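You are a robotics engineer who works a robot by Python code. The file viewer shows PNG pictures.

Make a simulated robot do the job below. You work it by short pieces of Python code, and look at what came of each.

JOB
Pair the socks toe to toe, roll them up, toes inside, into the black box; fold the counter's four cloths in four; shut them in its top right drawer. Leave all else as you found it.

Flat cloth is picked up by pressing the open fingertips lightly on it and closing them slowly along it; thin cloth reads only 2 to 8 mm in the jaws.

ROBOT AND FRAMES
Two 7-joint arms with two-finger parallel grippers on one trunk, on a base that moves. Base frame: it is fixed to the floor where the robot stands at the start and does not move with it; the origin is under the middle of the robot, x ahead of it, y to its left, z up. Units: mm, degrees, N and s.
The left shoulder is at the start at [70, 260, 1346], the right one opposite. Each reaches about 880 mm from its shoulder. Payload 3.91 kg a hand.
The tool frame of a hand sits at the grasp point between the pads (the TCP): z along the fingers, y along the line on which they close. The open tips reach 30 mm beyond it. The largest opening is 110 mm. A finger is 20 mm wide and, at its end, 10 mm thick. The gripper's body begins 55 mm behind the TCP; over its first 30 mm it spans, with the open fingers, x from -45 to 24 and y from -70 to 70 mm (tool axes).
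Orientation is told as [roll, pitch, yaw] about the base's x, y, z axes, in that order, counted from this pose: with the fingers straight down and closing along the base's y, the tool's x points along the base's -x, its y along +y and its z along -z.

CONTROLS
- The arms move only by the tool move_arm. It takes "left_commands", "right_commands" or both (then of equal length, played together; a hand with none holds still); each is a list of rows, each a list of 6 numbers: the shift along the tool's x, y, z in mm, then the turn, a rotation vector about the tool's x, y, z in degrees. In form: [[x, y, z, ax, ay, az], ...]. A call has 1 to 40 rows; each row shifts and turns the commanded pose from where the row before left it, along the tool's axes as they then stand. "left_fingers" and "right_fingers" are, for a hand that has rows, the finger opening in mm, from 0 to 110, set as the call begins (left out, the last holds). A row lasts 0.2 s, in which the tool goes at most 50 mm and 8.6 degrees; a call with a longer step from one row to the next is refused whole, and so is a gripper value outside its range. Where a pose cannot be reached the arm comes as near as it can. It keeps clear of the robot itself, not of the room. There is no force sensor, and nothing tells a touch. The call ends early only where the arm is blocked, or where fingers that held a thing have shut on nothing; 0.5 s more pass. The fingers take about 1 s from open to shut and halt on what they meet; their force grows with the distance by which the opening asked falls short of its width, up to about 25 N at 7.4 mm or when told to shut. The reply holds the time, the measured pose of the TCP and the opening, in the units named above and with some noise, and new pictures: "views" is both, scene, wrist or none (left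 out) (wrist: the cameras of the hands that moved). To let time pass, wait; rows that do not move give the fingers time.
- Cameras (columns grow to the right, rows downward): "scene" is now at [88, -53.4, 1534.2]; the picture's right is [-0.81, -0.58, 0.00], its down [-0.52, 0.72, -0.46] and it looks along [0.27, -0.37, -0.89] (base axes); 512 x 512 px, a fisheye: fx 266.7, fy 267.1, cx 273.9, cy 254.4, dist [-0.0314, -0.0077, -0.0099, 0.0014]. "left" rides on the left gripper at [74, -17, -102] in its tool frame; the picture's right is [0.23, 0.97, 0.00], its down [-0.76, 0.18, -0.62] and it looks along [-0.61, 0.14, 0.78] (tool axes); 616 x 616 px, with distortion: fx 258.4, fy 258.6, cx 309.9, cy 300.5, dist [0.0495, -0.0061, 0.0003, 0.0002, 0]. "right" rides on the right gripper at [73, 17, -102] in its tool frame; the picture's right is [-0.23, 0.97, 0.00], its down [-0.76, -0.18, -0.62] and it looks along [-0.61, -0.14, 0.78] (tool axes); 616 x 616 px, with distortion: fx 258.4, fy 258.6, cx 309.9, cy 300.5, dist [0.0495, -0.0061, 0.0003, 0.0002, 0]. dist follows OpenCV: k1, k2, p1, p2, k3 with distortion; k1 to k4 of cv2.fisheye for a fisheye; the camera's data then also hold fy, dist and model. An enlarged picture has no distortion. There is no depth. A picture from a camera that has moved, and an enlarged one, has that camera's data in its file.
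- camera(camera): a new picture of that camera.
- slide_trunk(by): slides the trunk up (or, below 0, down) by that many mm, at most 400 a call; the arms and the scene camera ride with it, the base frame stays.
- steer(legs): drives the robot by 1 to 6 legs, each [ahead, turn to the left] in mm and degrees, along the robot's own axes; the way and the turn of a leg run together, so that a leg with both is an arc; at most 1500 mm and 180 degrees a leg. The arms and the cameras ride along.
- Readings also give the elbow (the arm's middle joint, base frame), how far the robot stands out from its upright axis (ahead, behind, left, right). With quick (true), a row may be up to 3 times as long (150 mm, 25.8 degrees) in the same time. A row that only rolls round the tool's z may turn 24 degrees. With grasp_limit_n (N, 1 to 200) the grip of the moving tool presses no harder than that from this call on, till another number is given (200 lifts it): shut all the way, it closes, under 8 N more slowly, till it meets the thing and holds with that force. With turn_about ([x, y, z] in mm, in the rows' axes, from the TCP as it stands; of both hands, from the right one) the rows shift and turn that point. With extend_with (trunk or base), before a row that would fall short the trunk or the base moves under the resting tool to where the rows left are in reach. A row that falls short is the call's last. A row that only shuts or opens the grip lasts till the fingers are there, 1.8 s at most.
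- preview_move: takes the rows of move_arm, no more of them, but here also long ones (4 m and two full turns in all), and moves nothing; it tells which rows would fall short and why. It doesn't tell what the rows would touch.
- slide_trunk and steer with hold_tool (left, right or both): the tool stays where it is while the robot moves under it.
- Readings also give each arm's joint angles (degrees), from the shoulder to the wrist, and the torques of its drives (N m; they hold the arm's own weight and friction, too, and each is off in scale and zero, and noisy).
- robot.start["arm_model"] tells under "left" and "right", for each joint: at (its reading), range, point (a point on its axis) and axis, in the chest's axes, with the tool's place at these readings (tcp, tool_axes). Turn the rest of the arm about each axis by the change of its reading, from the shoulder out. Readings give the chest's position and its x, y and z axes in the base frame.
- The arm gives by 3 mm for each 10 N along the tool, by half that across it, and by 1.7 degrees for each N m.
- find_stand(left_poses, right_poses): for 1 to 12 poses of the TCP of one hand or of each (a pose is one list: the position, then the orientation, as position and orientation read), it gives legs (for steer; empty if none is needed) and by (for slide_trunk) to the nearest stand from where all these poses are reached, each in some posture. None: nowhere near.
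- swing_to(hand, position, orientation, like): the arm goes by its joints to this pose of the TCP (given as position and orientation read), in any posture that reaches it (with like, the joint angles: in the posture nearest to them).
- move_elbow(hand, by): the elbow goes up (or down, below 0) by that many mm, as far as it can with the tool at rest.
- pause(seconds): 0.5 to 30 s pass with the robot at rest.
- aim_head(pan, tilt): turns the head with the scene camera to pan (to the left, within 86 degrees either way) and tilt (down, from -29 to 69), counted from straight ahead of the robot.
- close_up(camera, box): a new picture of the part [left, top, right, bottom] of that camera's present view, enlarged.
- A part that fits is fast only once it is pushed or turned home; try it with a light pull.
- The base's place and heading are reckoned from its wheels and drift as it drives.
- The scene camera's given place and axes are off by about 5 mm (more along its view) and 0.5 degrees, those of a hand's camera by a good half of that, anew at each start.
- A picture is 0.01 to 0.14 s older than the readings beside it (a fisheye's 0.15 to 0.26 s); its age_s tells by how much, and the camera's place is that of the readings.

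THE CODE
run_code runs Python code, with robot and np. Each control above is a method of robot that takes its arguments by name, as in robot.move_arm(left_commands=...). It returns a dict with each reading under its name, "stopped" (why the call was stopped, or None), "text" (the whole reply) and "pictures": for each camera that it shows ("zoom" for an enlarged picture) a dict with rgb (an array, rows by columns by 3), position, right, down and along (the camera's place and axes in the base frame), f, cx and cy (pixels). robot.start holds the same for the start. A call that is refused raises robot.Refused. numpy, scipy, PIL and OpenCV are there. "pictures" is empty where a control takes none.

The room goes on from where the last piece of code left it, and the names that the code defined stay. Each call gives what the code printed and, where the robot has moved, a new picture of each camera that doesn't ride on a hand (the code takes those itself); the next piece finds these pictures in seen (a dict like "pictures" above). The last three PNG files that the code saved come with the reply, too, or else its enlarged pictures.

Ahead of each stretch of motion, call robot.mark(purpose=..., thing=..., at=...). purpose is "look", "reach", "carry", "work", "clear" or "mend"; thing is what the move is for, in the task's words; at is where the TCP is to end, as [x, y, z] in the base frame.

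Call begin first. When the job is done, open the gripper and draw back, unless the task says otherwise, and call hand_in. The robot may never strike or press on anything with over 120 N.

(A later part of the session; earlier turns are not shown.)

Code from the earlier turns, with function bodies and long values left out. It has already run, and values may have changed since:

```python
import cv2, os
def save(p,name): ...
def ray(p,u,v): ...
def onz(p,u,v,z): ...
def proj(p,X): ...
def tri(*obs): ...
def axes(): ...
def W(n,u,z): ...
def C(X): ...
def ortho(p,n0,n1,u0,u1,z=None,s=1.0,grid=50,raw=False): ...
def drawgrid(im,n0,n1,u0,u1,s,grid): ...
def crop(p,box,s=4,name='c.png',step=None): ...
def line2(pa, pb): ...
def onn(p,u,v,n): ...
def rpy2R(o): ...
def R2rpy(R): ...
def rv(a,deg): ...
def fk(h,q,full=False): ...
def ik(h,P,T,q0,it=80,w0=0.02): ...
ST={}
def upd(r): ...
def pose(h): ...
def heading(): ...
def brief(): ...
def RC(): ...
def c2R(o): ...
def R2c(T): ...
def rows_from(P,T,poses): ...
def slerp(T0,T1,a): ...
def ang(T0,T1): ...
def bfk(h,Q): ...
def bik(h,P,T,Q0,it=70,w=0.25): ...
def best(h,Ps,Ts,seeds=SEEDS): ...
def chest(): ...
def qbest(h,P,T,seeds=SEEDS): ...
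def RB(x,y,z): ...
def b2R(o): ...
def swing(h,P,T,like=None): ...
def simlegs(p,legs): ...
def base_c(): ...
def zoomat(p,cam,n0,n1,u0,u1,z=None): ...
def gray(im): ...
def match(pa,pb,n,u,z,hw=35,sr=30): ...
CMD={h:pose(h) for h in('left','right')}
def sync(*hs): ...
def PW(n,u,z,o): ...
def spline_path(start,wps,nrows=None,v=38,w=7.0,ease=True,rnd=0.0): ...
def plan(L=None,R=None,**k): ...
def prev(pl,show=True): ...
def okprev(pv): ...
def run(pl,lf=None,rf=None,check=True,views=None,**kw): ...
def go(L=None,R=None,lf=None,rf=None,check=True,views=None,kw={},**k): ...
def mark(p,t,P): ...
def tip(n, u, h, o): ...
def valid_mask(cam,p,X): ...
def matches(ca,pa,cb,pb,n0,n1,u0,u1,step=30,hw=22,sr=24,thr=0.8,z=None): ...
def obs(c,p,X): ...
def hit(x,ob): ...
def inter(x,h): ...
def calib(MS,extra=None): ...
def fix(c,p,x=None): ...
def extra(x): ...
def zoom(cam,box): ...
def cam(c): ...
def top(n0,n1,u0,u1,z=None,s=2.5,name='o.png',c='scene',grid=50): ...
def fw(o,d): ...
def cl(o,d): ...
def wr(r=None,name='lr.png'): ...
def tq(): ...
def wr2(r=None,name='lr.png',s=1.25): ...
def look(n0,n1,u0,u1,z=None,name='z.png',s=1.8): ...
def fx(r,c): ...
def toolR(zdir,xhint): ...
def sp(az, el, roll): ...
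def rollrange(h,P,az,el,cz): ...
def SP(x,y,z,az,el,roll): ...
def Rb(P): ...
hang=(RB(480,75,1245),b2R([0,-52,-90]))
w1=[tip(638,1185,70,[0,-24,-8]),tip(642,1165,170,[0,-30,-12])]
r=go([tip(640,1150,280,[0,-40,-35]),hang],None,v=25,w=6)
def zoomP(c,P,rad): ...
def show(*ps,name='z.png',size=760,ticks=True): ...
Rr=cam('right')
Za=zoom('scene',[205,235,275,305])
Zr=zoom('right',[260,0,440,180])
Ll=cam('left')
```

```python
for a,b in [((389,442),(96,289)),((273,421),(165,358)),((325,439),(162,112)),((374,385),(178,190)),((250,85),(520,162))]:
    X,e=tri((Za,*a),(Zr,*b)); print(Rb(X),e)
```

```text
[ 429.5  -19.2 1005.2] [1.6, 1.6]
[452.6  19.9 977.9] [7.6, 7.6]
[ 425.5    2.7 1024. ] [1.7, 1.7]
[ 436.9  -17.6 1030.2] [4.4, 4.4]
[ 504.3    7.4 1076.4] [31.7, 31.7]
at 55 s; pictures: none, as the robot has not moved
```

```python
def curve_tri(pa,ca,pb,cb,n=60):
    cb=np.array(cb,float); t=np.linspace(0,len(cb)-1,n*len(cb)); D=np.c_[np.interp(t,range(len(cb)),cb[:,0]),np.interp(t,range(len(cb)),cb[:,1])]
    rb=np.array([ray(pb,*q)[1] for q in D]); ob=np.array(pb['position']); out=[]
    for a in ca:
        o,d=ray(pa,*a); nn=np.cross(d,rb); e=np.abs(nn@(o-ob))/np.linalg.norm(nn,axis=1); i=e.argmin(); X,er=tri((pa,*a),(pb,*D[i])); out.append((X,er[0]))
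    return out
for X,e in curve_tri(Za,[(389,442),(374,385),(350,345),(320,300),(280,240),(240,175)],Zr,[(96,289),(178,190),(200,140),(250,85),(350,0)]): print('inner',Rb(X),e)
X0,_=tri((Za,389,442),(Zr,96,289))
def onplane(p,u,v,P0,nrm):
    o,d=ray(p,u,v); return o+d*((P0-o)@nrm)/(d@nrm)
for az in (-180,-165,-150,-135,-120):
    a=np.radians(az+heading()); nrm=np.array([-np.sin(a),np.cos(a),0])
    pts=[onplane(Zr,*q,X0,nrm) for q in [(96,289),(165,358),(200,140),(320,315)]]
    print(az,'tips',round(np.linalg.norm(pts[0]-pts[1])),'width',round(np.linalg.norm(pts[2]-pts[3])),Rb(pts[1]),proj(Za,pts[1]),proj(Za,pts[3]))
```

```text
inner [ 429.2  -18.6 1009.3] 0.0
inner [ 434.9  -16.1 1043.3] 0.0
inner [ 442.3  -10.1 1060.3] 0.0
inner [ 449.7   -4.2 1062.9] 8.8
inner [ 459.3    3.4 1067.3] 20.6
inner [ 468.9   10.1 1073.4] 33.2
-180 tips 17 width 32 [ 445.2  -19.2 1002.7] [385.3 409.7] [373.2 327.1]
-165 tips 19 width 36 [445.3 -15.  999.5] [374.1 415.4] [346.9 336.4]
-150 tips 22 width 44 [445.5 -10.  995.6] [361.2 422. ] [314.4 347.8]
-135 tips 29 width 60 [445.7  -3.1 990.3] [343.3 431.1] [266.1 364.7]
-120 tips 43 width 99 [446.    9.3 980.8] [311.8 447.1] [169.5 398.5]
at 55 s; pictures: none, as the robot has not moved
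```

```python
def tipP(P,T): return (np.asarray(P)-30*T[:,2],T)
Pp=CMD['left'][0]+30*CMD['left'][1][:,2]
hang2=tipP(Pp,b2R([0,-52,-54]))
TA=SP(0,0,0,82,-33,322)[1]
pre=tipP(RB(468,-2,1012)-TA[:,2]*70,TA)
mark("reach","toes of the orange pair",tipP(RB(468,5,1010),TA))
pl=plan(hang2,pre,v=20,w=5); prev(pl)
print(qbest('right',*pre,seeds=np.array([[26,9,-24,73,-74,-14,165.]])))
r=run(pl,rf=70); upd(robot.pause(seconds=1.0))
Za=zoomP('scene',RB(468,-10,1040),75); Zr=zoomP('right',RB(468,-10,1030),70); show(Za,Zr)
```

```text
9 rows: right hand would fall short: row 6, 7, 8, 9 (row 6: joint 5, 7 at its end (1 is at the shoulder); short by 6.0 mm and 1.0 degrees; another posture of the arm reaches the last pose; with extend_with the robot looks for a place from which the rows are in reach)
(array([ 21.7,  19.7, -14.7, 105.6, -84. , -15.6, 172. ]), np.float64(-1.0))
Traceback (most recent call last):
  File "code39", line 10, in <module>
    r=run(pl,rf=70); upd(robot.pause(seconds=1.0))
  File "code18", line 33, in run
    if not okprev(pv): raise RuntimeError(pv['text'])
                       ^^^^^^^^^^^^^^^^^^^^^^^^^^^^^^
RuntimeError: right hand would fall short: row 6, 7, 8, 9 (row 6: joint 5, 7 at its end (1 is at the shoulder); short by 6.0 mm and 1.0 degrees; another posture of the arm reaches the last pose; with extend_with the robot looks for a place from which the rows are in reach)
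at 55 s; pictures: scene
```

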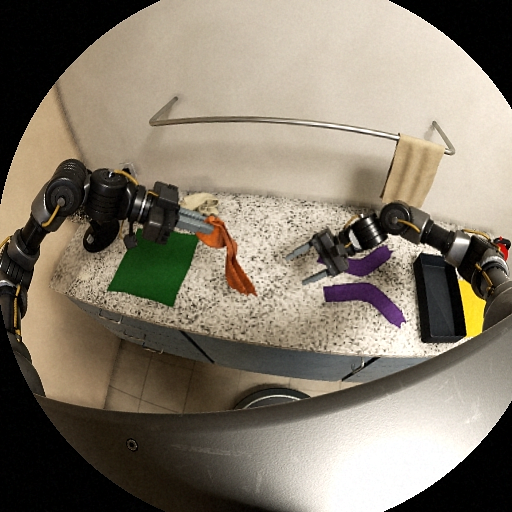

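```python
def maxroll(h,Ptip,az,el,rolls,seed):
    c,A=chest(); Ts=[SP(0,0,0,az,el,r)[1] for r in rolls]
    Q,mg,_=bik(h,np.array([A.T@(Ptip-30*T[:,2]-c) for T in Ts]),np.array([A.T@T for T in Ts]),np.tile(seed,(len(rolls),1)))
    return [r for r,m in zip(rolls,mg) if m>=0][-1] if (mg>=0).any() else None
sd=np.array([26,9,-24,73,-74,-14,165.])
for P in [(480,0,1010),(520,0,1010),(520,40,1010),(560,0,1010),(520,0,980)]:
    print(P,[(az,maxroll('right',RB(*P),az,-33,list(range(300,361,3)),sd)) for az in(80,90,100)])
```

```text
(480, 0, 1010) [(80, 321), (90, 327), (100, 333)]
(520, 0, 1010) [(80, 327), (90, 333), (100, 339)]
(520, 40, 1010) [(80, 333), (90, 336), (100, 336)]
(560, 0, 1010) [(80, 333), (90, 333), (100, 330)]
(520, 0, 980) [(80, 339), (90, 339), (100, 339)]
at 55 s; pictures: none, as the robot has not moved
```

```python
hang2=tipP(RB(520,75,1205),b2R([0,-52,-48]))
TA=SP(0,0,0,88,-33,322)[1]
pre=tipP(RB(516,12,996)-TA[:,2]*75,TA)
pl=plan(hang2,pre,v=20,w=5); prev(pl)
r=run(pl,rf=70); upd(robot.pause(seconds=1.0))
Za=zoomP('scene',RB(516,0,1020),75); Zr=zoomP('right',RB(516,0,1010),70); show(Za,Zr)
```

```text
10 rows: every row is in reach
  left at [ 637.1 1180.9 1224.3] err [ 0.2 -0.2  0.8] 0.4 open 5.6 q [ 69  40 -66 131 -61 -35 112]
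  right at [ 698.7 1023.6 1053.1] err [-0.3 -0.5 -0.1] 0.2 open 70.0 q [ 35  24 -32  87 -75  -4 172]
at 60 s; pictures: scene, z.png
```

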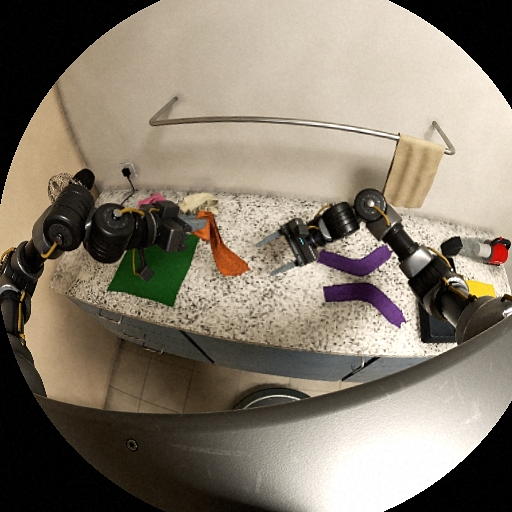

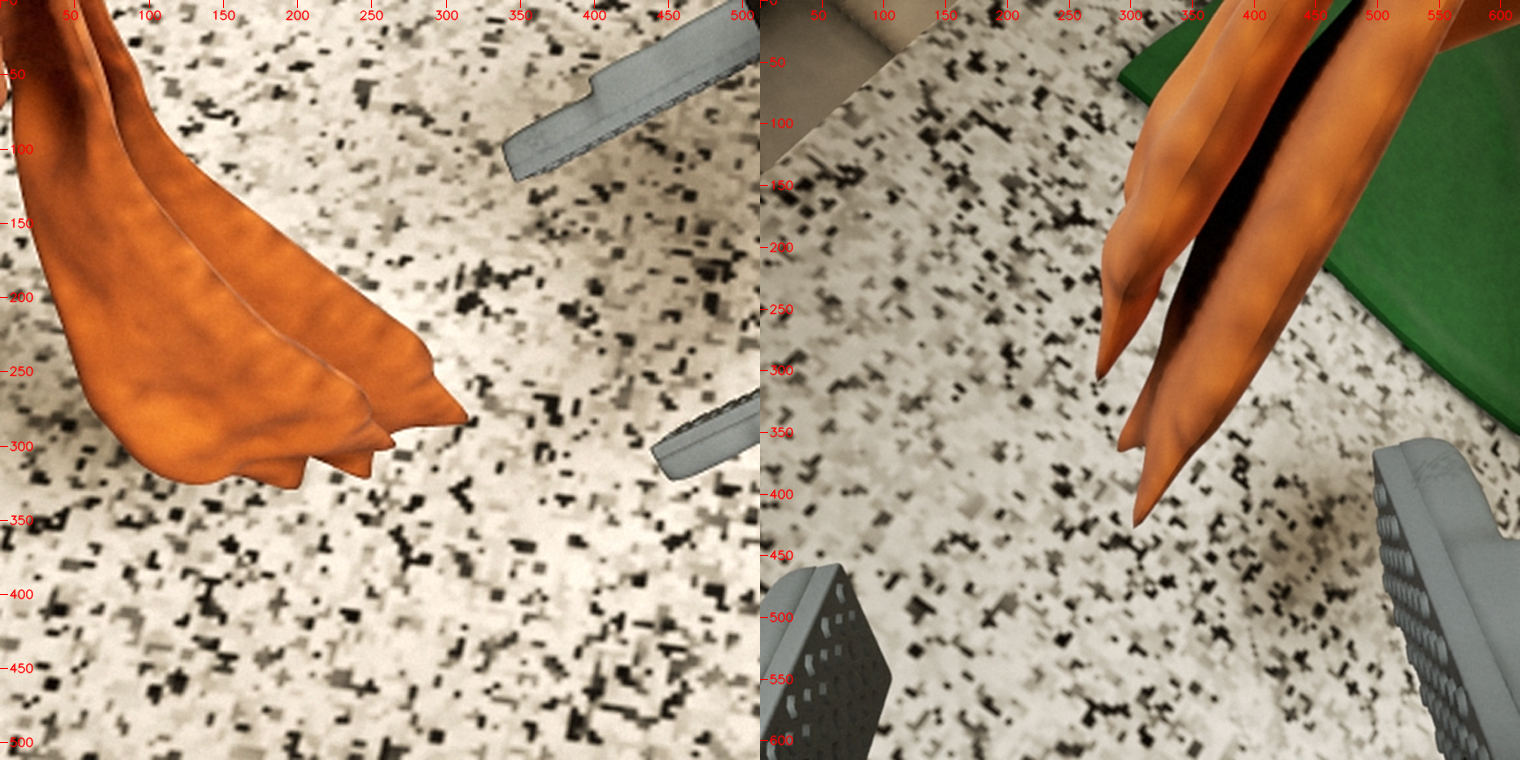

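```python
pts={}
for k,a,b in [('far in',(315,282),(303,426)),('far out',(248,322),(289,364)),('near in',(267,299),(275,308)),('near out',(200,329),(277,300))]:
    X,e=tri((Za,*a),(Zr,*b)); pts[k]=X; print(k,Rb(X),e)
# the rest on the far sock's vertical plane
nrm=rv([0,0,1],heading())@np.array([1,0,0.])
for k,q in [('far shoulder',(290,235)),('far edge',(200,157)),('far edge2',(110,90))]: print(k,Rb(onplane(Za,*q,pts['far in'],nrm)))
for k,q in [('near shoulder',(243,262)),('near edge',(150,190)),('near out sh',(130,327)),('near out edge',(60,270)),('near out edge2',(15,130))]: print(k,Rb(onplane(Za,*q,pts['near in'],nrm)))
for X,e in curve_tri(Za,[(290,235),(245,195),(200,157),(150,122)],Zr,[(303,426),(345,350),(400,265),(460,150),(520,40)]): print('inner far',Rb(X),e)
```

```text
far in [524.8 -15.8 985.9] [2.4, 2.4]
far out [522.   11.9 967.7] [1.8, 1.8]
near in [ 510.     2.3 1000.8] [0.7, 0.7]
near out [516.5  28.9 971.7] [1.5, 1.5]
far shoulder [ 524.8  -10.  1017.8]
far edge [ 524.8   16.6 1075.6]
far edge2 [ 524.8   40.5 1120. ]
near shoulder [ 510.     8.2 1027.8]
near edge [ 510.    34.2 1081.7]
near out sh [510.   53.9 995. ]
near out edge [ 510.    71.7 1041.1]
near out edge2 [ 510.    70.7 1125.8]
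inner far [ 524.9  -10.  1017.6] 0.0
inner far [ 526.4    3.7 1046. ] 0.0
inner far [ 526.9   16.7 1071.7] 0.5
inner far [ 537.5   31.  1068.1] 8.9
at 60 s; pictures: none, as the robot has not moved
```

```python
TA=SP(0,0,0,90,-26,326)[1]
gA=tipP(RB(519,33,1001),TA)
mark("reach","toes of the orange pair",gA)
r=go(None,gA,v=18,w=4)
r=go(None,gA,rf=0,nrows=1,kw=dict(grasp_limit_n=20))
Za=zoomP('scene',RB(516,20,1030),90); Zr=zoomP('right',RB(519,25,1010),70); show(Za,Zr)
```

```text
right at [ 678.9 1104.1 1014.6] err [0.3 0.2 0.4] 0.3 open 70.0 q [ 35  13 -36  72 -68  -2 164]
  right at [ 678.9 1104.1 1015. ] err [0.3 0.2 0.8] 0.4 open 3.6 q [ 35  13 -36  72 -68  -2 164]
at 65 s; pictures: scene, z.png
```

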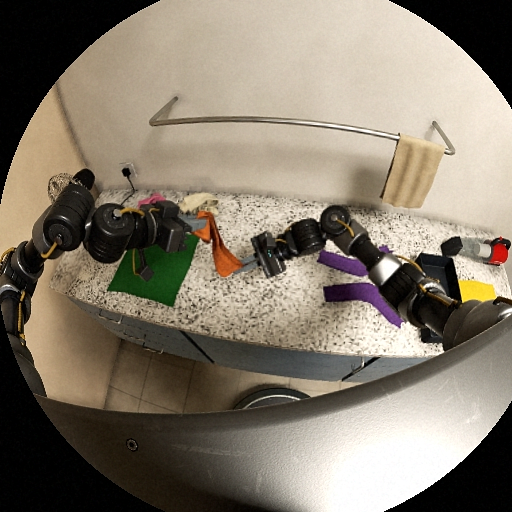

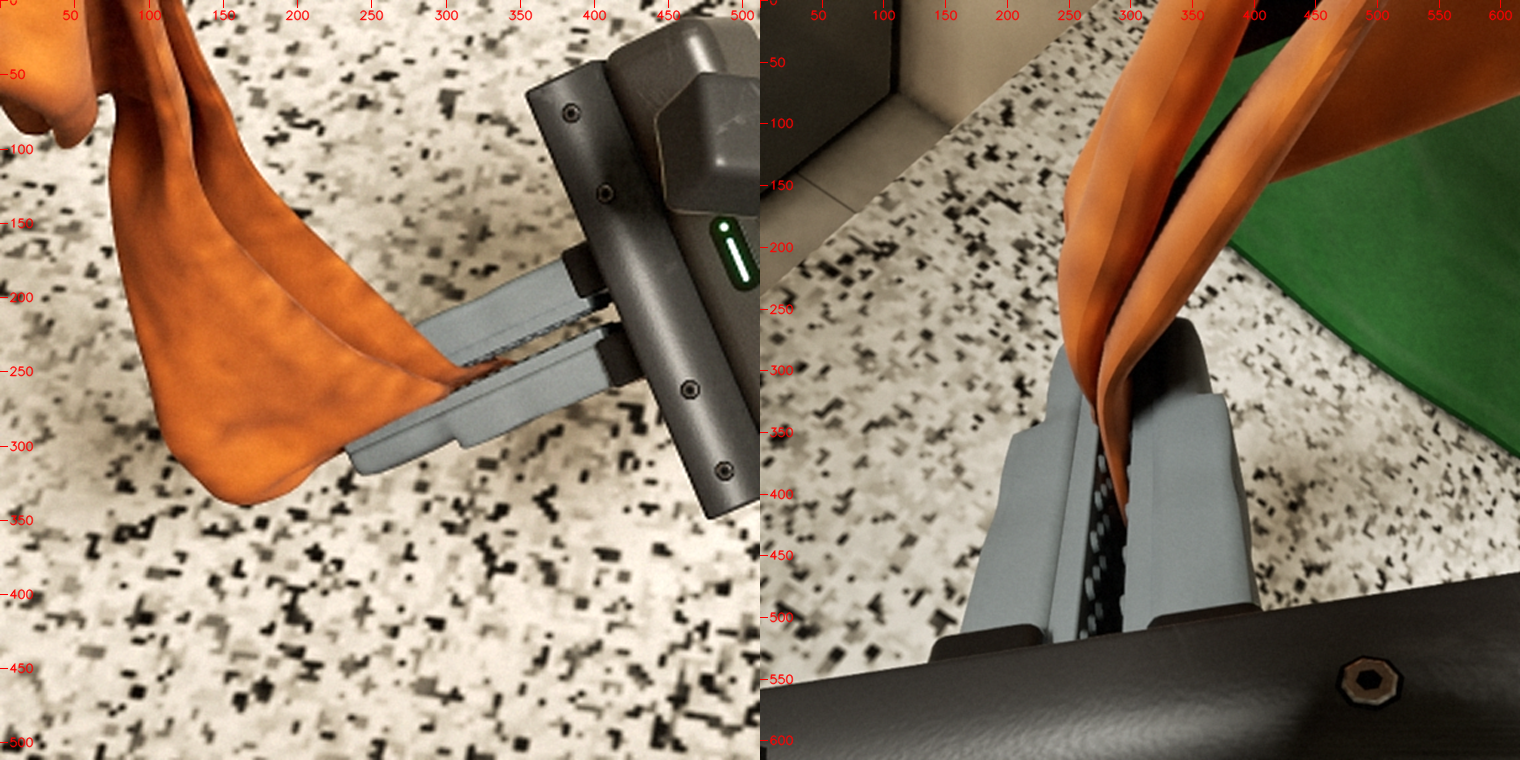

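```python
def SPt(x,y,z,az,el,roll): return tipP(*SP(x,y,z,az,el,roll))
wa=[];wh=[]
T0=CMD['left'][1]; T1=b2R([0,-45,-95]); n=12
for k in range(1,n+1):
    f=k/n; A=np.array([519,33,1001])*(1-f)+np.array([460,25,1100])*f
    el=-26+31*f; ph=np.radians(105*f); d=202-37*f; a=-51+20*f
    ax=np.array([0,np.cos(np.radians(el)),np.sin(np.radians(el))]); up=np.array([0,-ax[2],ax[1]])
    H=A+a*ax+d*(np.cos(ph)*up+np.sin(ph)*np.array([1,0,0]))
    wa.append(SPt(*A,90,el,326-66*f)); wh.append(tipP(RB(*H),slerp(T0,T1,f)))
pl={'left':wh,'right':wa}; prev(pl)
mark("work","orange pair: roll it up",wa[-1])
r=run(pl,views='both')
Za=zoomP('scene',RB(520,20,1070),170); show(Za,fx(r,'right'))
```

```text
12 rows: every row is in reach
  left at [ 771.3 1148.8 1076.4] err [-0.1  0.2  0.4] 0.4 open 5.6 q [ 72  14 -83  57 -56  21  37]
  right at [ 626.3 1074.5 1097.8] err [ 0.2 -0.1  0.4] 0.3 open 3.6 q [ 23  20 -34  88 -54  26 102]
at 68 s; pictures: scene, z.png
```

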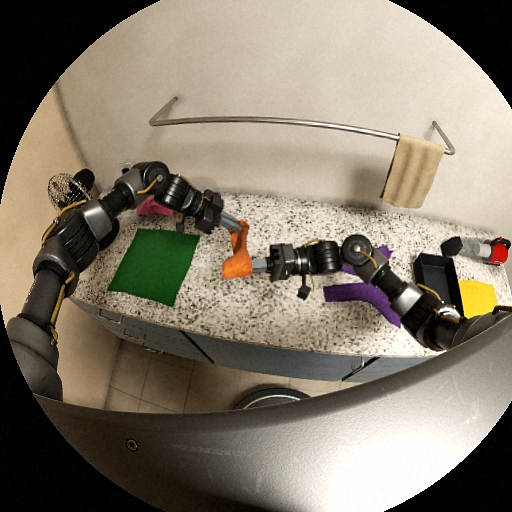

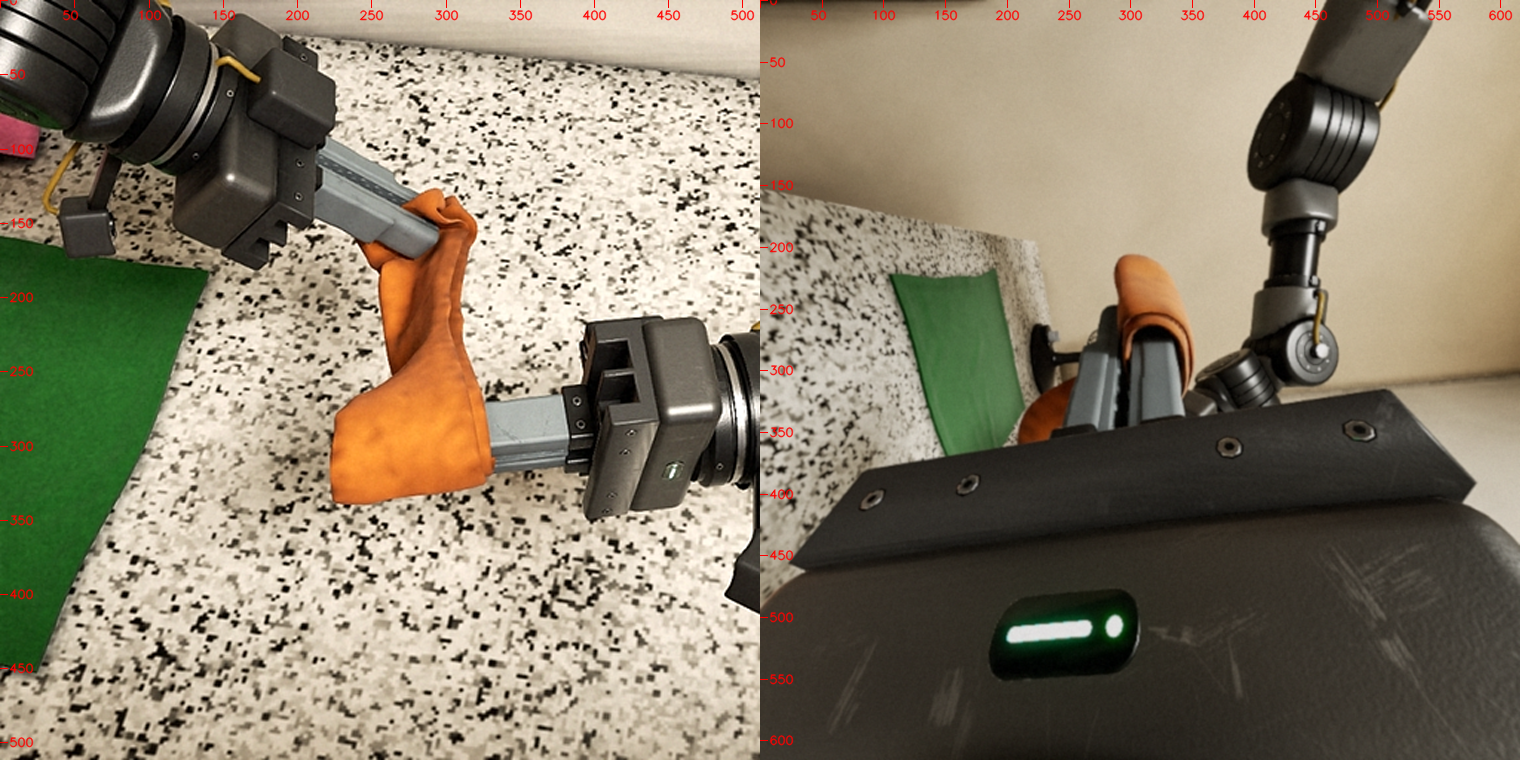

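```python
H1=tipP(RB(585,-15,990),b2R([0,-35,-95]))
r=go(H1,SPt(460,25,1105,90,6,245),v=20,w=6)
r=go(H1,None,lf=45,nrows=2)
Bw=SPt(480,170,1090,-90,-5,-200)
mark("clear","cuffs of the orange pair",Bw)
pl=plan([tipP(RB(600,60,1050),b2R([0,-50,-95])),Bw],None,v=30); prev(pl)
r=run(pl,views='both')
Za=zoomP('scene',RB(470,20,1040),150); show(Za,cam('left'))
```

```text
left at [ 743.5 1121.2 1016.6] err [-0.2 -0.4  2. ] 0.5 open 5.6 q [ 69  11 -86  60 -57   9  40]
  right at [ 627.5 1074.  1100.5] err [ 1.4 -0.7 -1.4] 0.5 open 3.6 q [ 24  21 -36  88 -52  27  89]
  left at [ 744.  1121.7 1014.7] err [0.2 0.1 0.1] 0.2 open 44.8 q [ 69  11 -86  60 -56   9  40]
11 rows: every row is in reach
  left at [ 580.2 1274.9 1093.7] err [ 0.4 -0.2  1.1] 0.4 open 44.8 q [ 36  50 -55  88 -40  47  51]
at 76 s; pictures: scene, z.png
```

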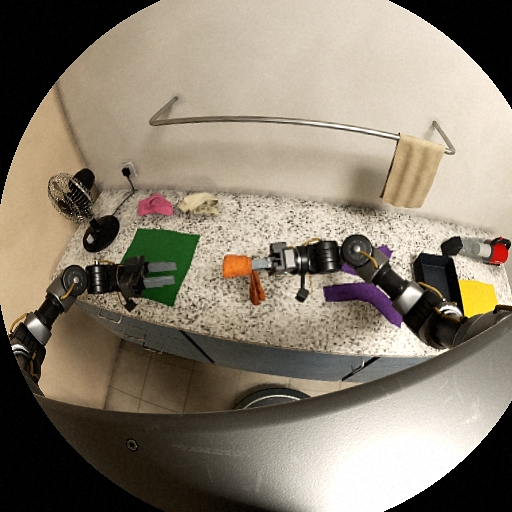

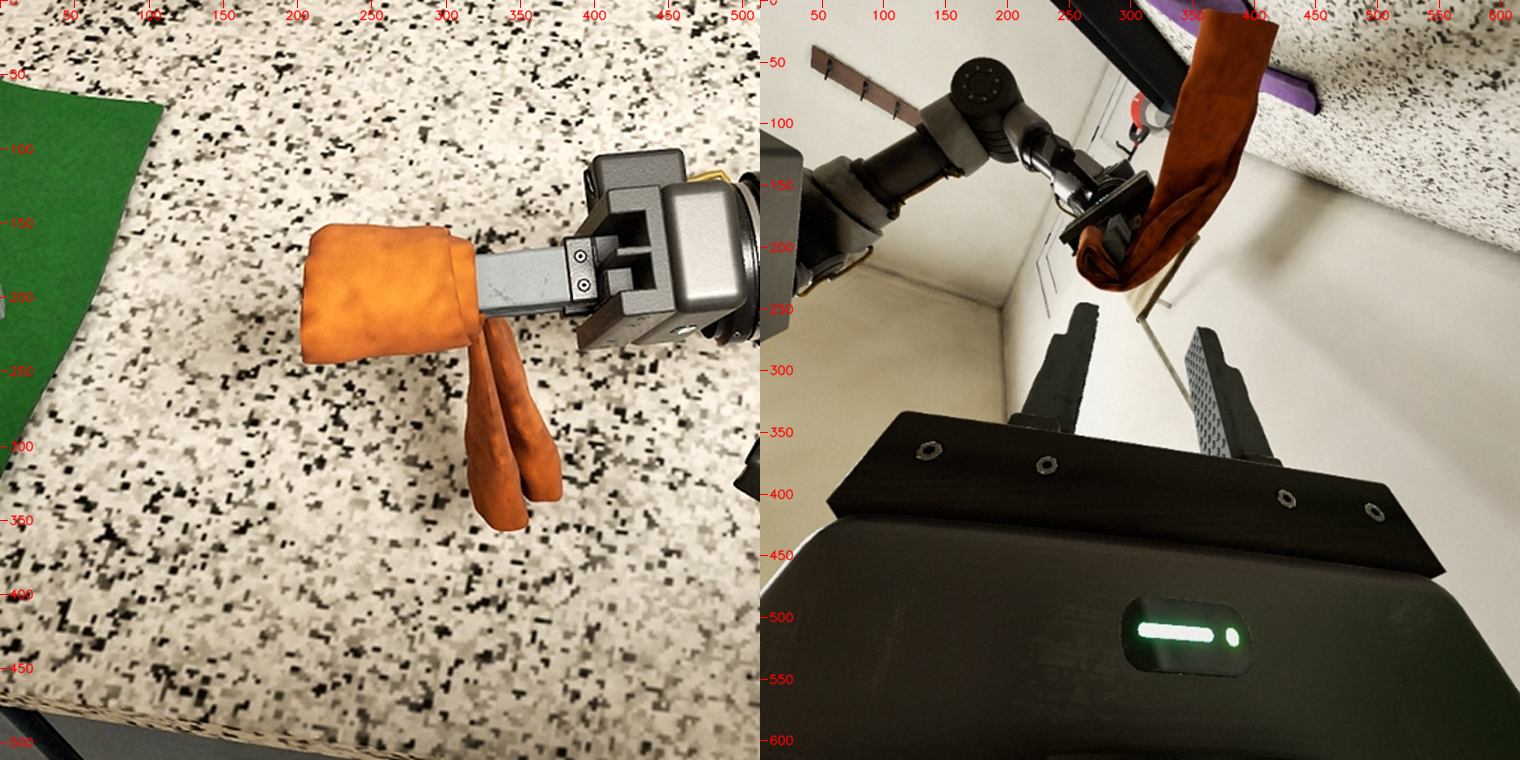

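```python
mark("work","orange pair: roll it up",SPt(460,25,1105,90,15,-50))
pl=plan(None,[SPt(460,25,1110,90,11,190),SPt(460,25,1115,90,16,135)],w=8.2,ease=False); prev(pl)
r=run(pl)
Za=zoomP('scene',RB(470,10,1070),110); Zl=zoomP('left',RB(470,20,1060),110); show(Za,Zl)
```

```text
14 rows: every row is in reach
  right at [ 625.9 1076.3 1107. ] err [0.1 0.7 0.3] 0.2 open 3.6 q [ 29  26 -55  87 -26  42 -13]
at 81 s; pictures: scene, z.png
```

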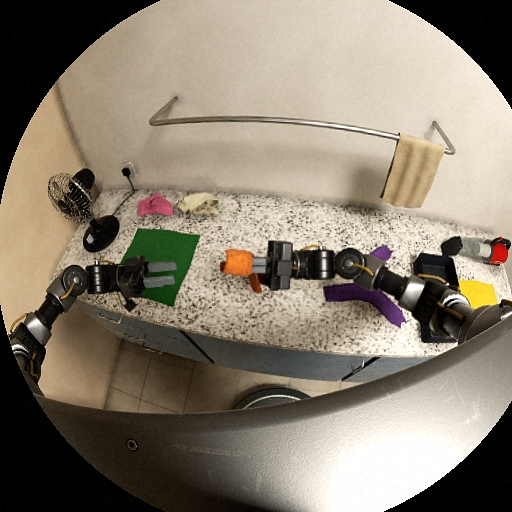

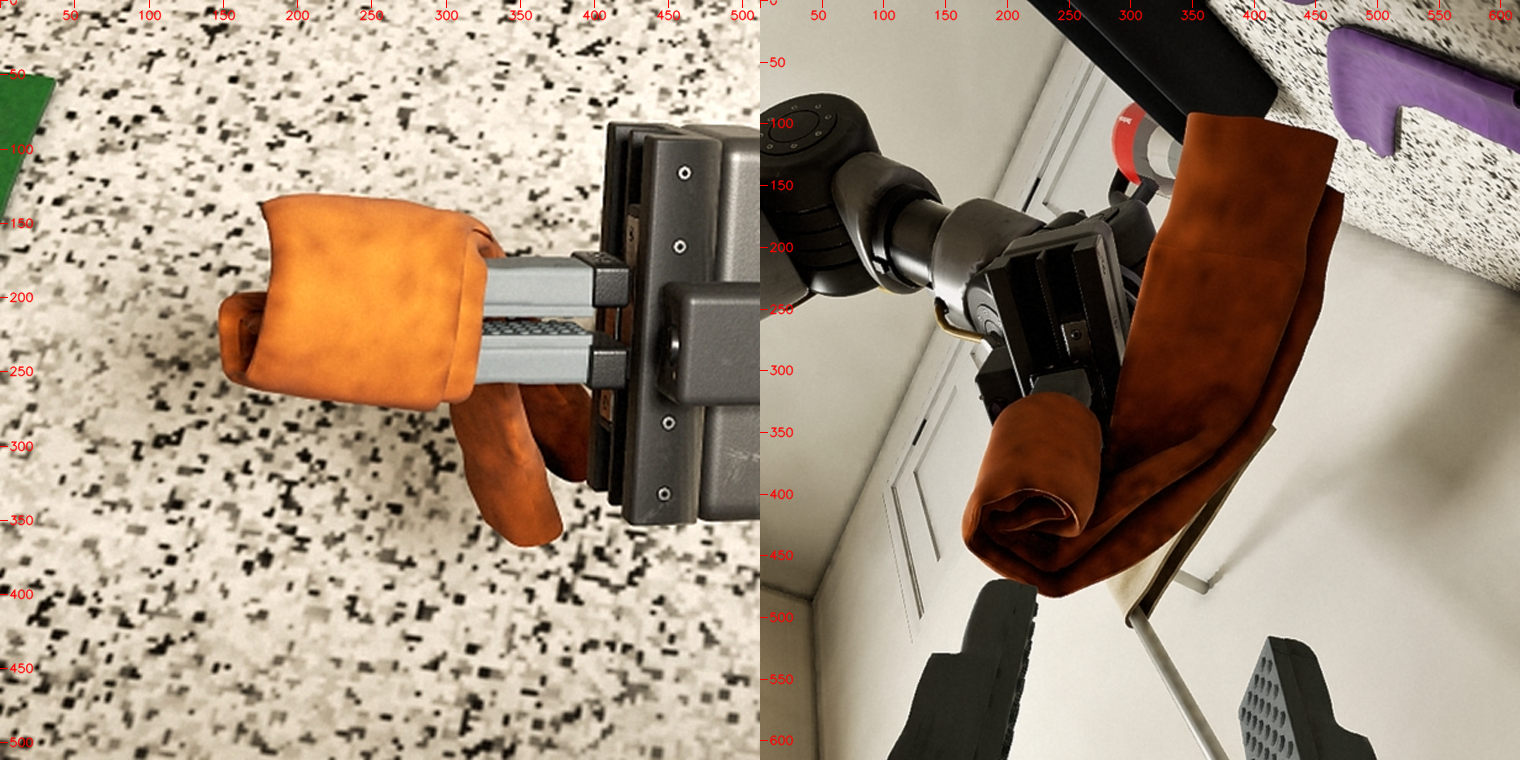

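```python
pl=plan(None,[SPt(460,25,1112,90,6,90),SPt(460,25,1110,90,2,40)],w=8.2,ease=False); prev(pl)
r=run(pl)
Za=zoomP('scene',RB(470,10,1080),110); Zl=zoomP('left',RB(470,20,1070),110); show(Za,Zl)
```

```text
12 rows: every row is in reach
  right at [ 626.1 1075.2 1109.3] err [-0.1  0.6  0.3] 0.3 open 3.6 q [ 42  34 -76  96 -12  29 -95]
at 86 s; pictures: scene, z.png
```

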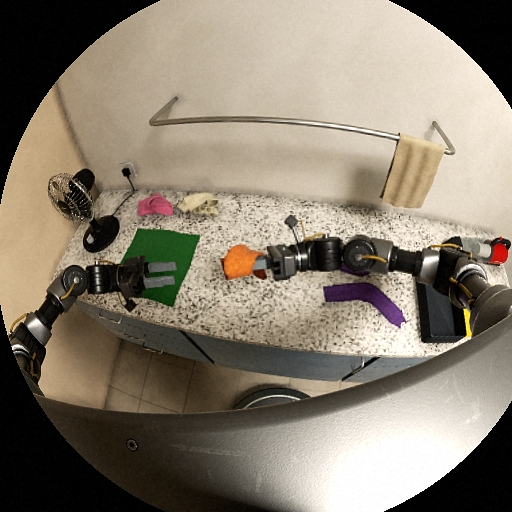

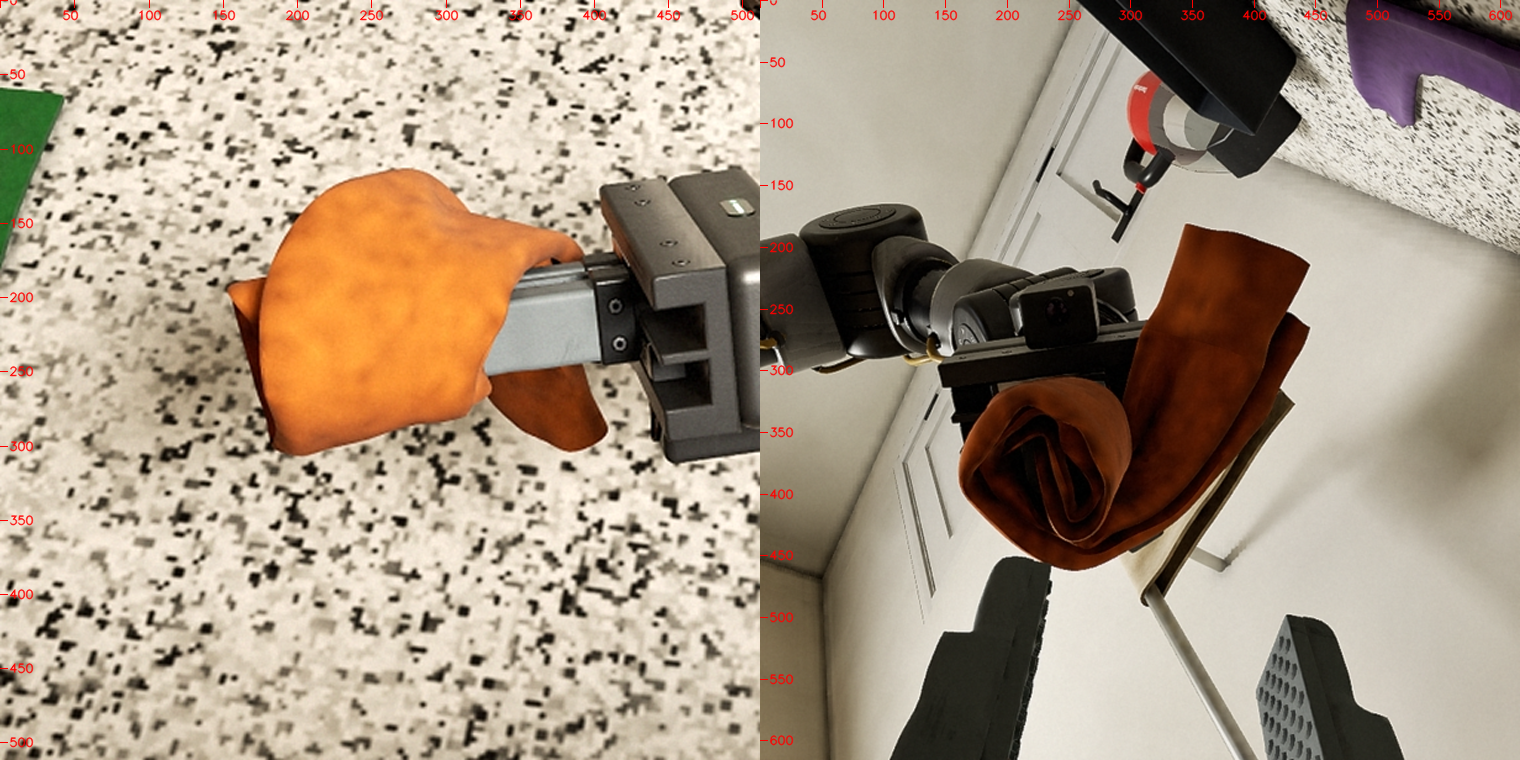

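```python
pl=plan(None,[SPt(460,25,1100,90,-15,30),SPt(460,25,1095,90,-24,-10)],w=7,ease=False); prev(pl)
r=run(pl)
Za=zoomP('scene',RB(470,10,1080),110); Zl=zoomP('left',RB(470,20,1070),110); show(Za,Zl); save(cv2.resize(cam('right')['rgb'][100:400,150:450],None,fx=2.5,fy=2.5,interpolation=cv2.INTER_CUBIC),'r.png')
```

```text
9 rows: every row is in reach
  right at [ 624.8 1077.3 1107.3] err [-0.5  0.3  0.1] 0.4 open 3.6 q [  60   35  -88  106  -23    6 -134]
at 90 s; pictures: scene, z.png, r.png
```

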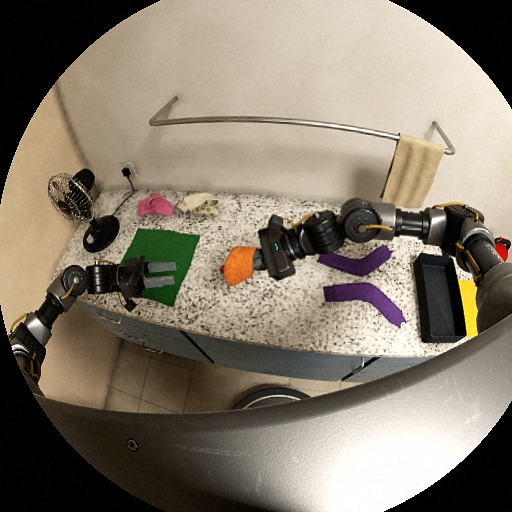

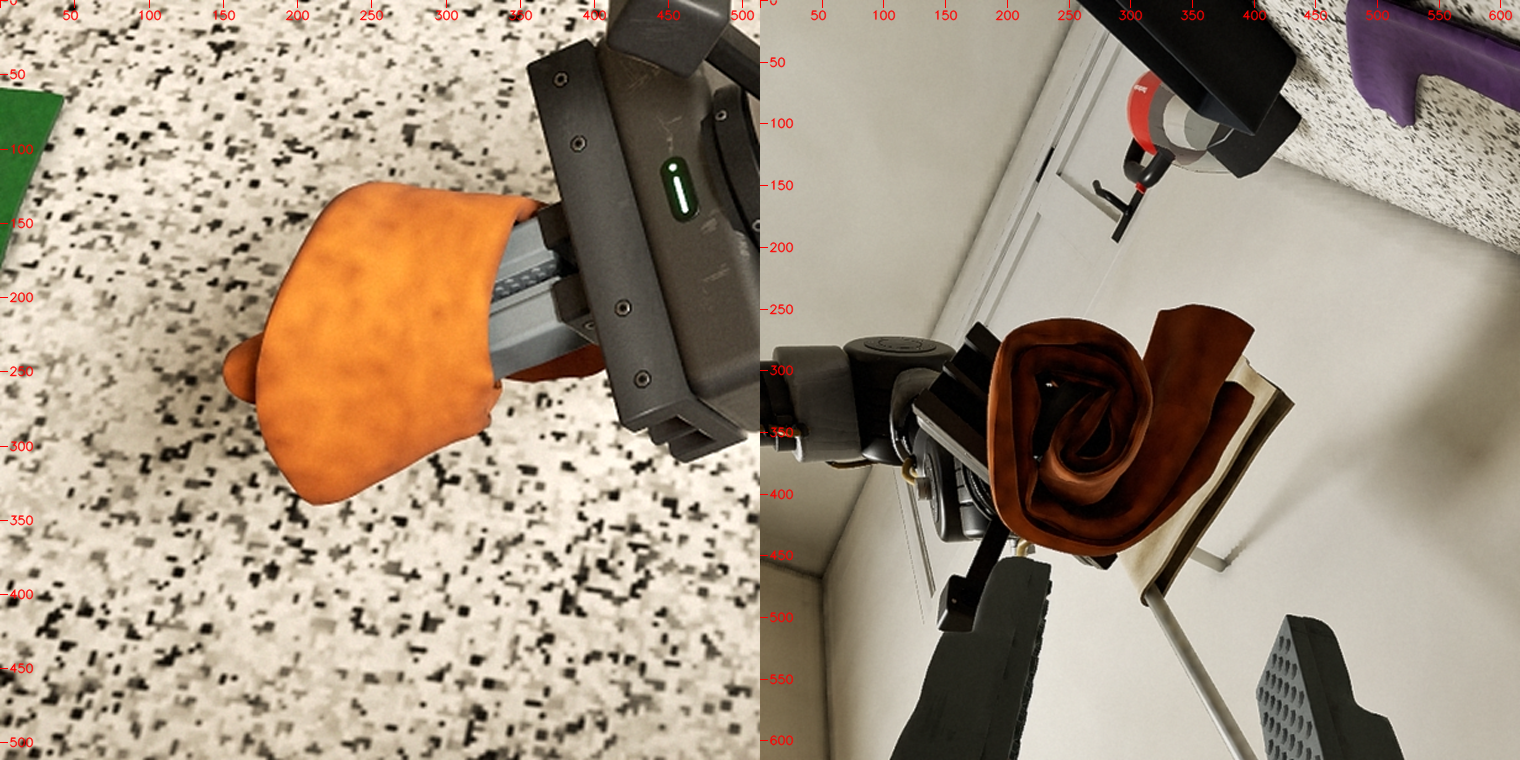

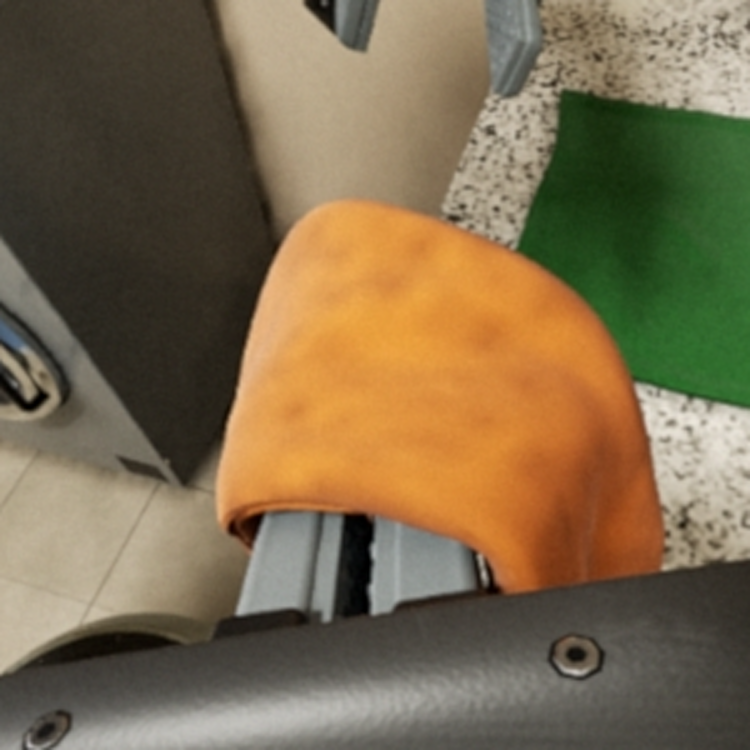

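```python
pl=plan(None,[SPt(460,25,1095,90,-24,-35),SPt(460,25,1095,90,-20,-58)],w=7,ease=False); pv=prev(pl)
r=run(pl)
Za=zoomP('scene',RB(470,10,1080),100); Zl=zoomP('left',RB(470,20,1075),85); show(Za,Zl); save(cv2.resize(cam('right')['rgb'][100:400,150:450],None,fx=2.5,fy=2.5,interpolation=cv2.INTER_CUBIC),'r.png')
```

```text
7 rows: every row is in reach
  right at [ 625.4 1076.1 1106.1] err [-0.2 -0.2  0.8] 0.3 open 3.6 q [  79   30 -124  105   11   10 -172]
at 93 s; pictures: scene, z.png, r.png
```

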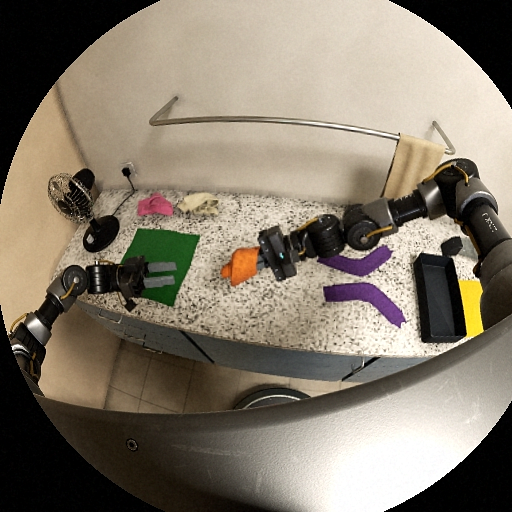

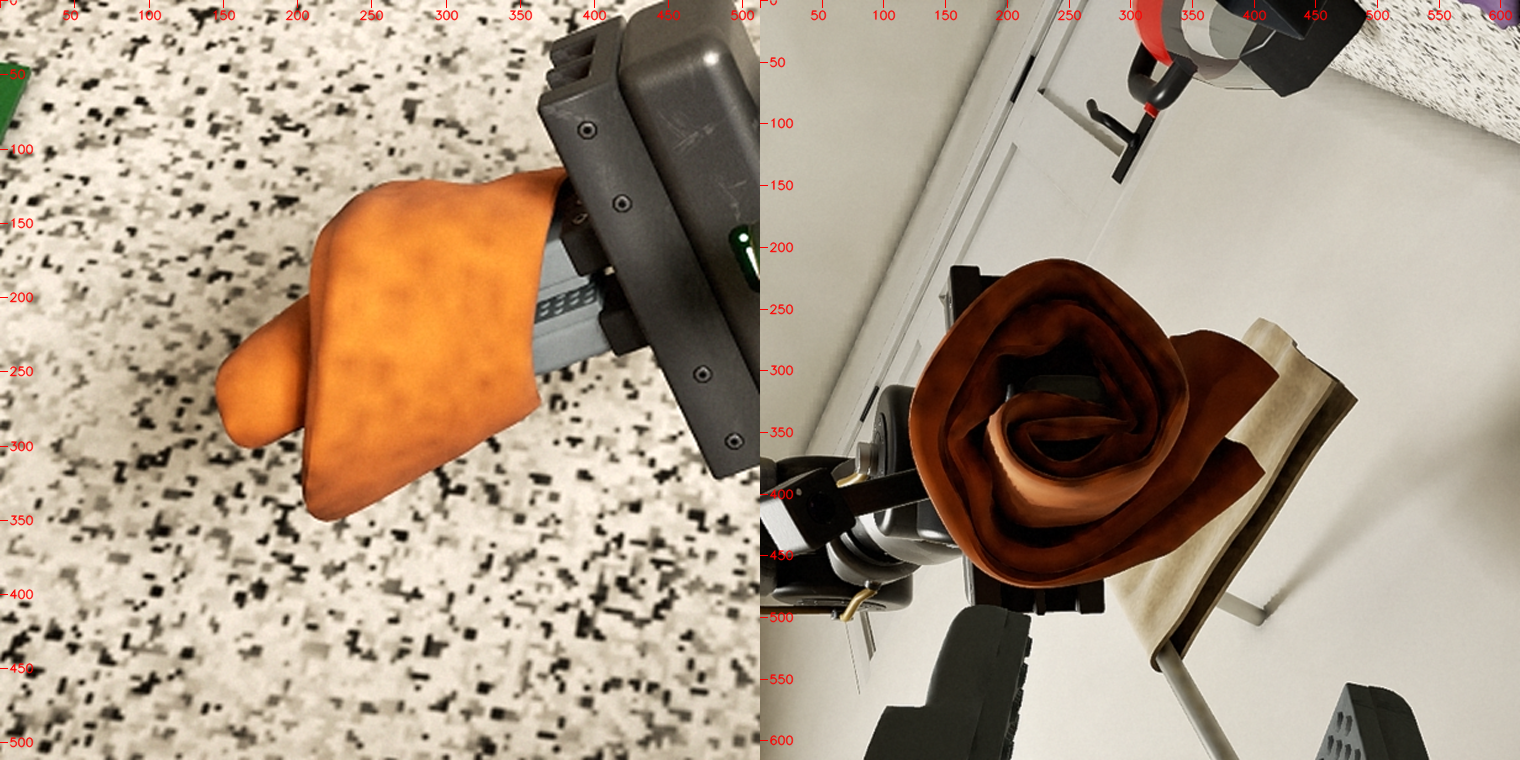

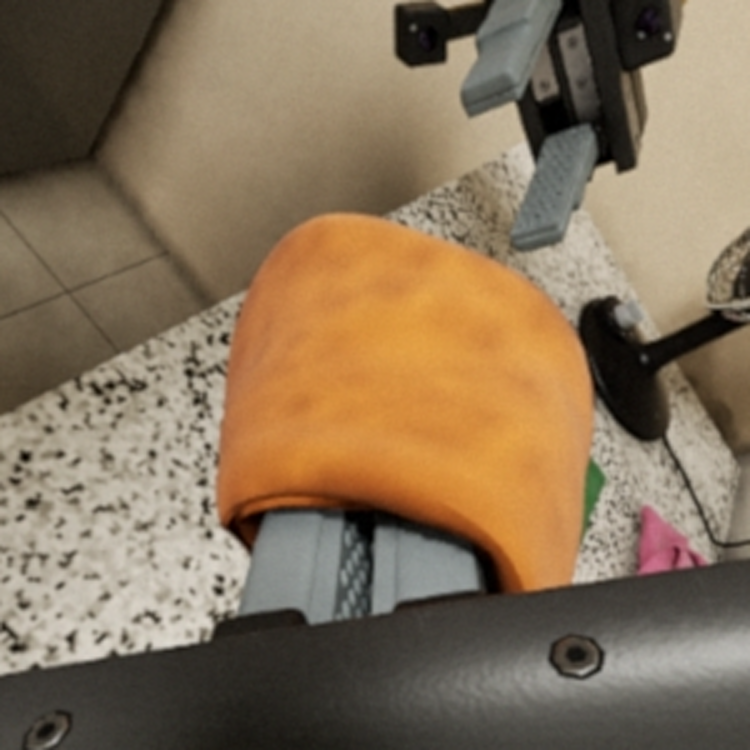

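```python
def overlay(p,h,extra=None,P=None,T=None,o=None,col=(0,255,0)):
    if P is None: P,T=pose(h); o=ST[h+'_opening']
    q=dict(p); im=p['rgb'].copy()
    def ln(pts,c):
        z=proj(p,np.array([P+T@np.array(v,float) for v in pts]))
        if np.isfinite(z).all(): cv2.polylines(im,[np.round(z).astype(np.int32)],False,c,1,cv2.LINE_AA)
    for s in(1,-1):
        a=s*o/2;b=s*(o/2+10)
        ln([(10,a,30),(-10,a,30),(-10,b,30),(10,b,30),(10,a,30),(10,a,-50)],col); ln([(-10,a,30),(-10,a,-50)],col); ln([(10,b,30),(10,b,-50)],col); ln([(-10,b,30),(-10,b,-50)],col)
    for a in extra or []:
        ln([(30*np.cos(t),30*np.sin(t),30+a) for t in np.linspace(0,2*np.pi,40)],(0,200,255))
    q['rgb']=im; return q
Zr=zoomP('right',RB(460,20,1095),60)
show(overlay(Za,'right',[20,0,-30]),overlay(Zl,'right',[0]),overlay(Zr,'right',[20,0]),size=620)
PA,TA=pose('right')
def inA(X): return TA.T@(X-PA)-[0,0,30]
print('cuff1',[ (inA(onplane(Zl,*q,PA+TA[:,2]*(30+a),TA[:,2])),Rb(onplane(Zl,*q,PA+TA[:,2]*(30+a),TA[:,2]))) for q,a in [((420,306),-30),((408,383),-30)]])
for q in [(240,210),(122,350),(220,472),(345,310),(195,335),(255,425)]: print(q,Rb(onplane(Zl,*q,PA+TA[:,2]*35,TA[:,2]))-Rb(PA+TA[:,2]*35))
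```

```text
cuff1 [(array([-68.4, -15.6, -30. ]), array([ 509.7,  -20.3, 1059.9])), (array([-63.9,  11. , -30. ]), array([ 519.9,  -11.6, 1083.3]))]
(240, 210) [-21.1 -10.9 -29.6]
(122, 350) [-33.    7.6  20.7]
(220, 472) [10.1 13.6 36.8]
(345, 310) [ 20.8  -8.6 -23.4]
(195, 335) [-16.2   2.3   6.2]
(255, 425) [12.9  7.1 19.3]
at 93 s; pictures: z.png
```

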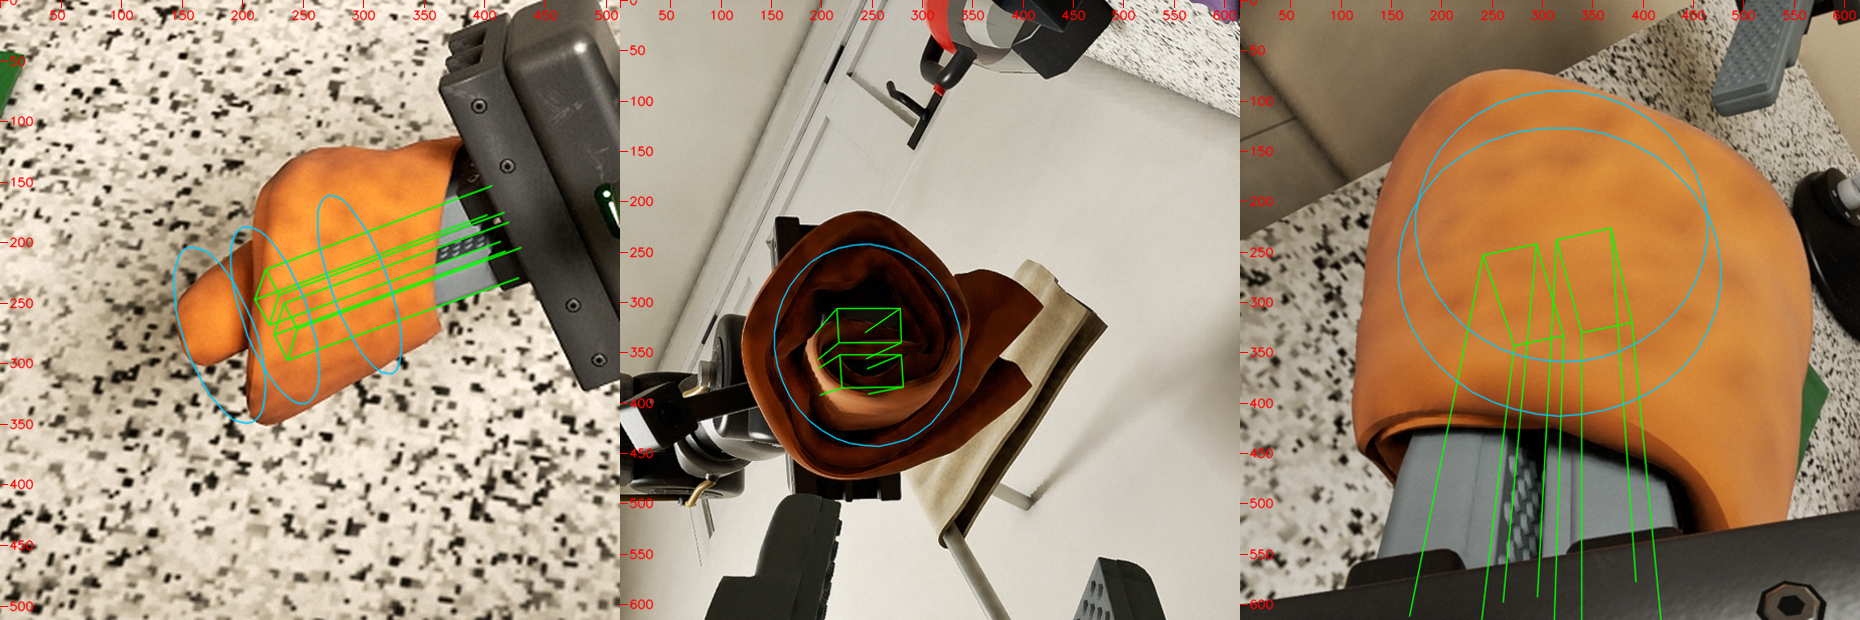

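```python
TB=b2R([0,-45,-90]); Xc=CMD['right'][0].copy(); fwd=RB(1,0,0)-RB(0,0,0)
gB=(Xc+fwd*5-TB[:,2]*4,TB)
mark("reach","orange roll",gB)
pl=plan([(gB[0]-TB[:,2]*110,TB),gB],None,v=25,w=6); prev(pl)
r=run(pl,lf=110)
Za=zoomP('scene',RB(470,5,1100),110); Zl=zoomP('left',Xc,85); show(Za,Zl)
```

```text
14 rows: every row is in reach
  left at [ 629.6 1080.  1108.4] err [ 0.1 -0.5  0.3] 0.1 open 110.0 q [ 59  26 -69 107 -59  -9  65]
at 97 s; pictures: scene, z.png
```

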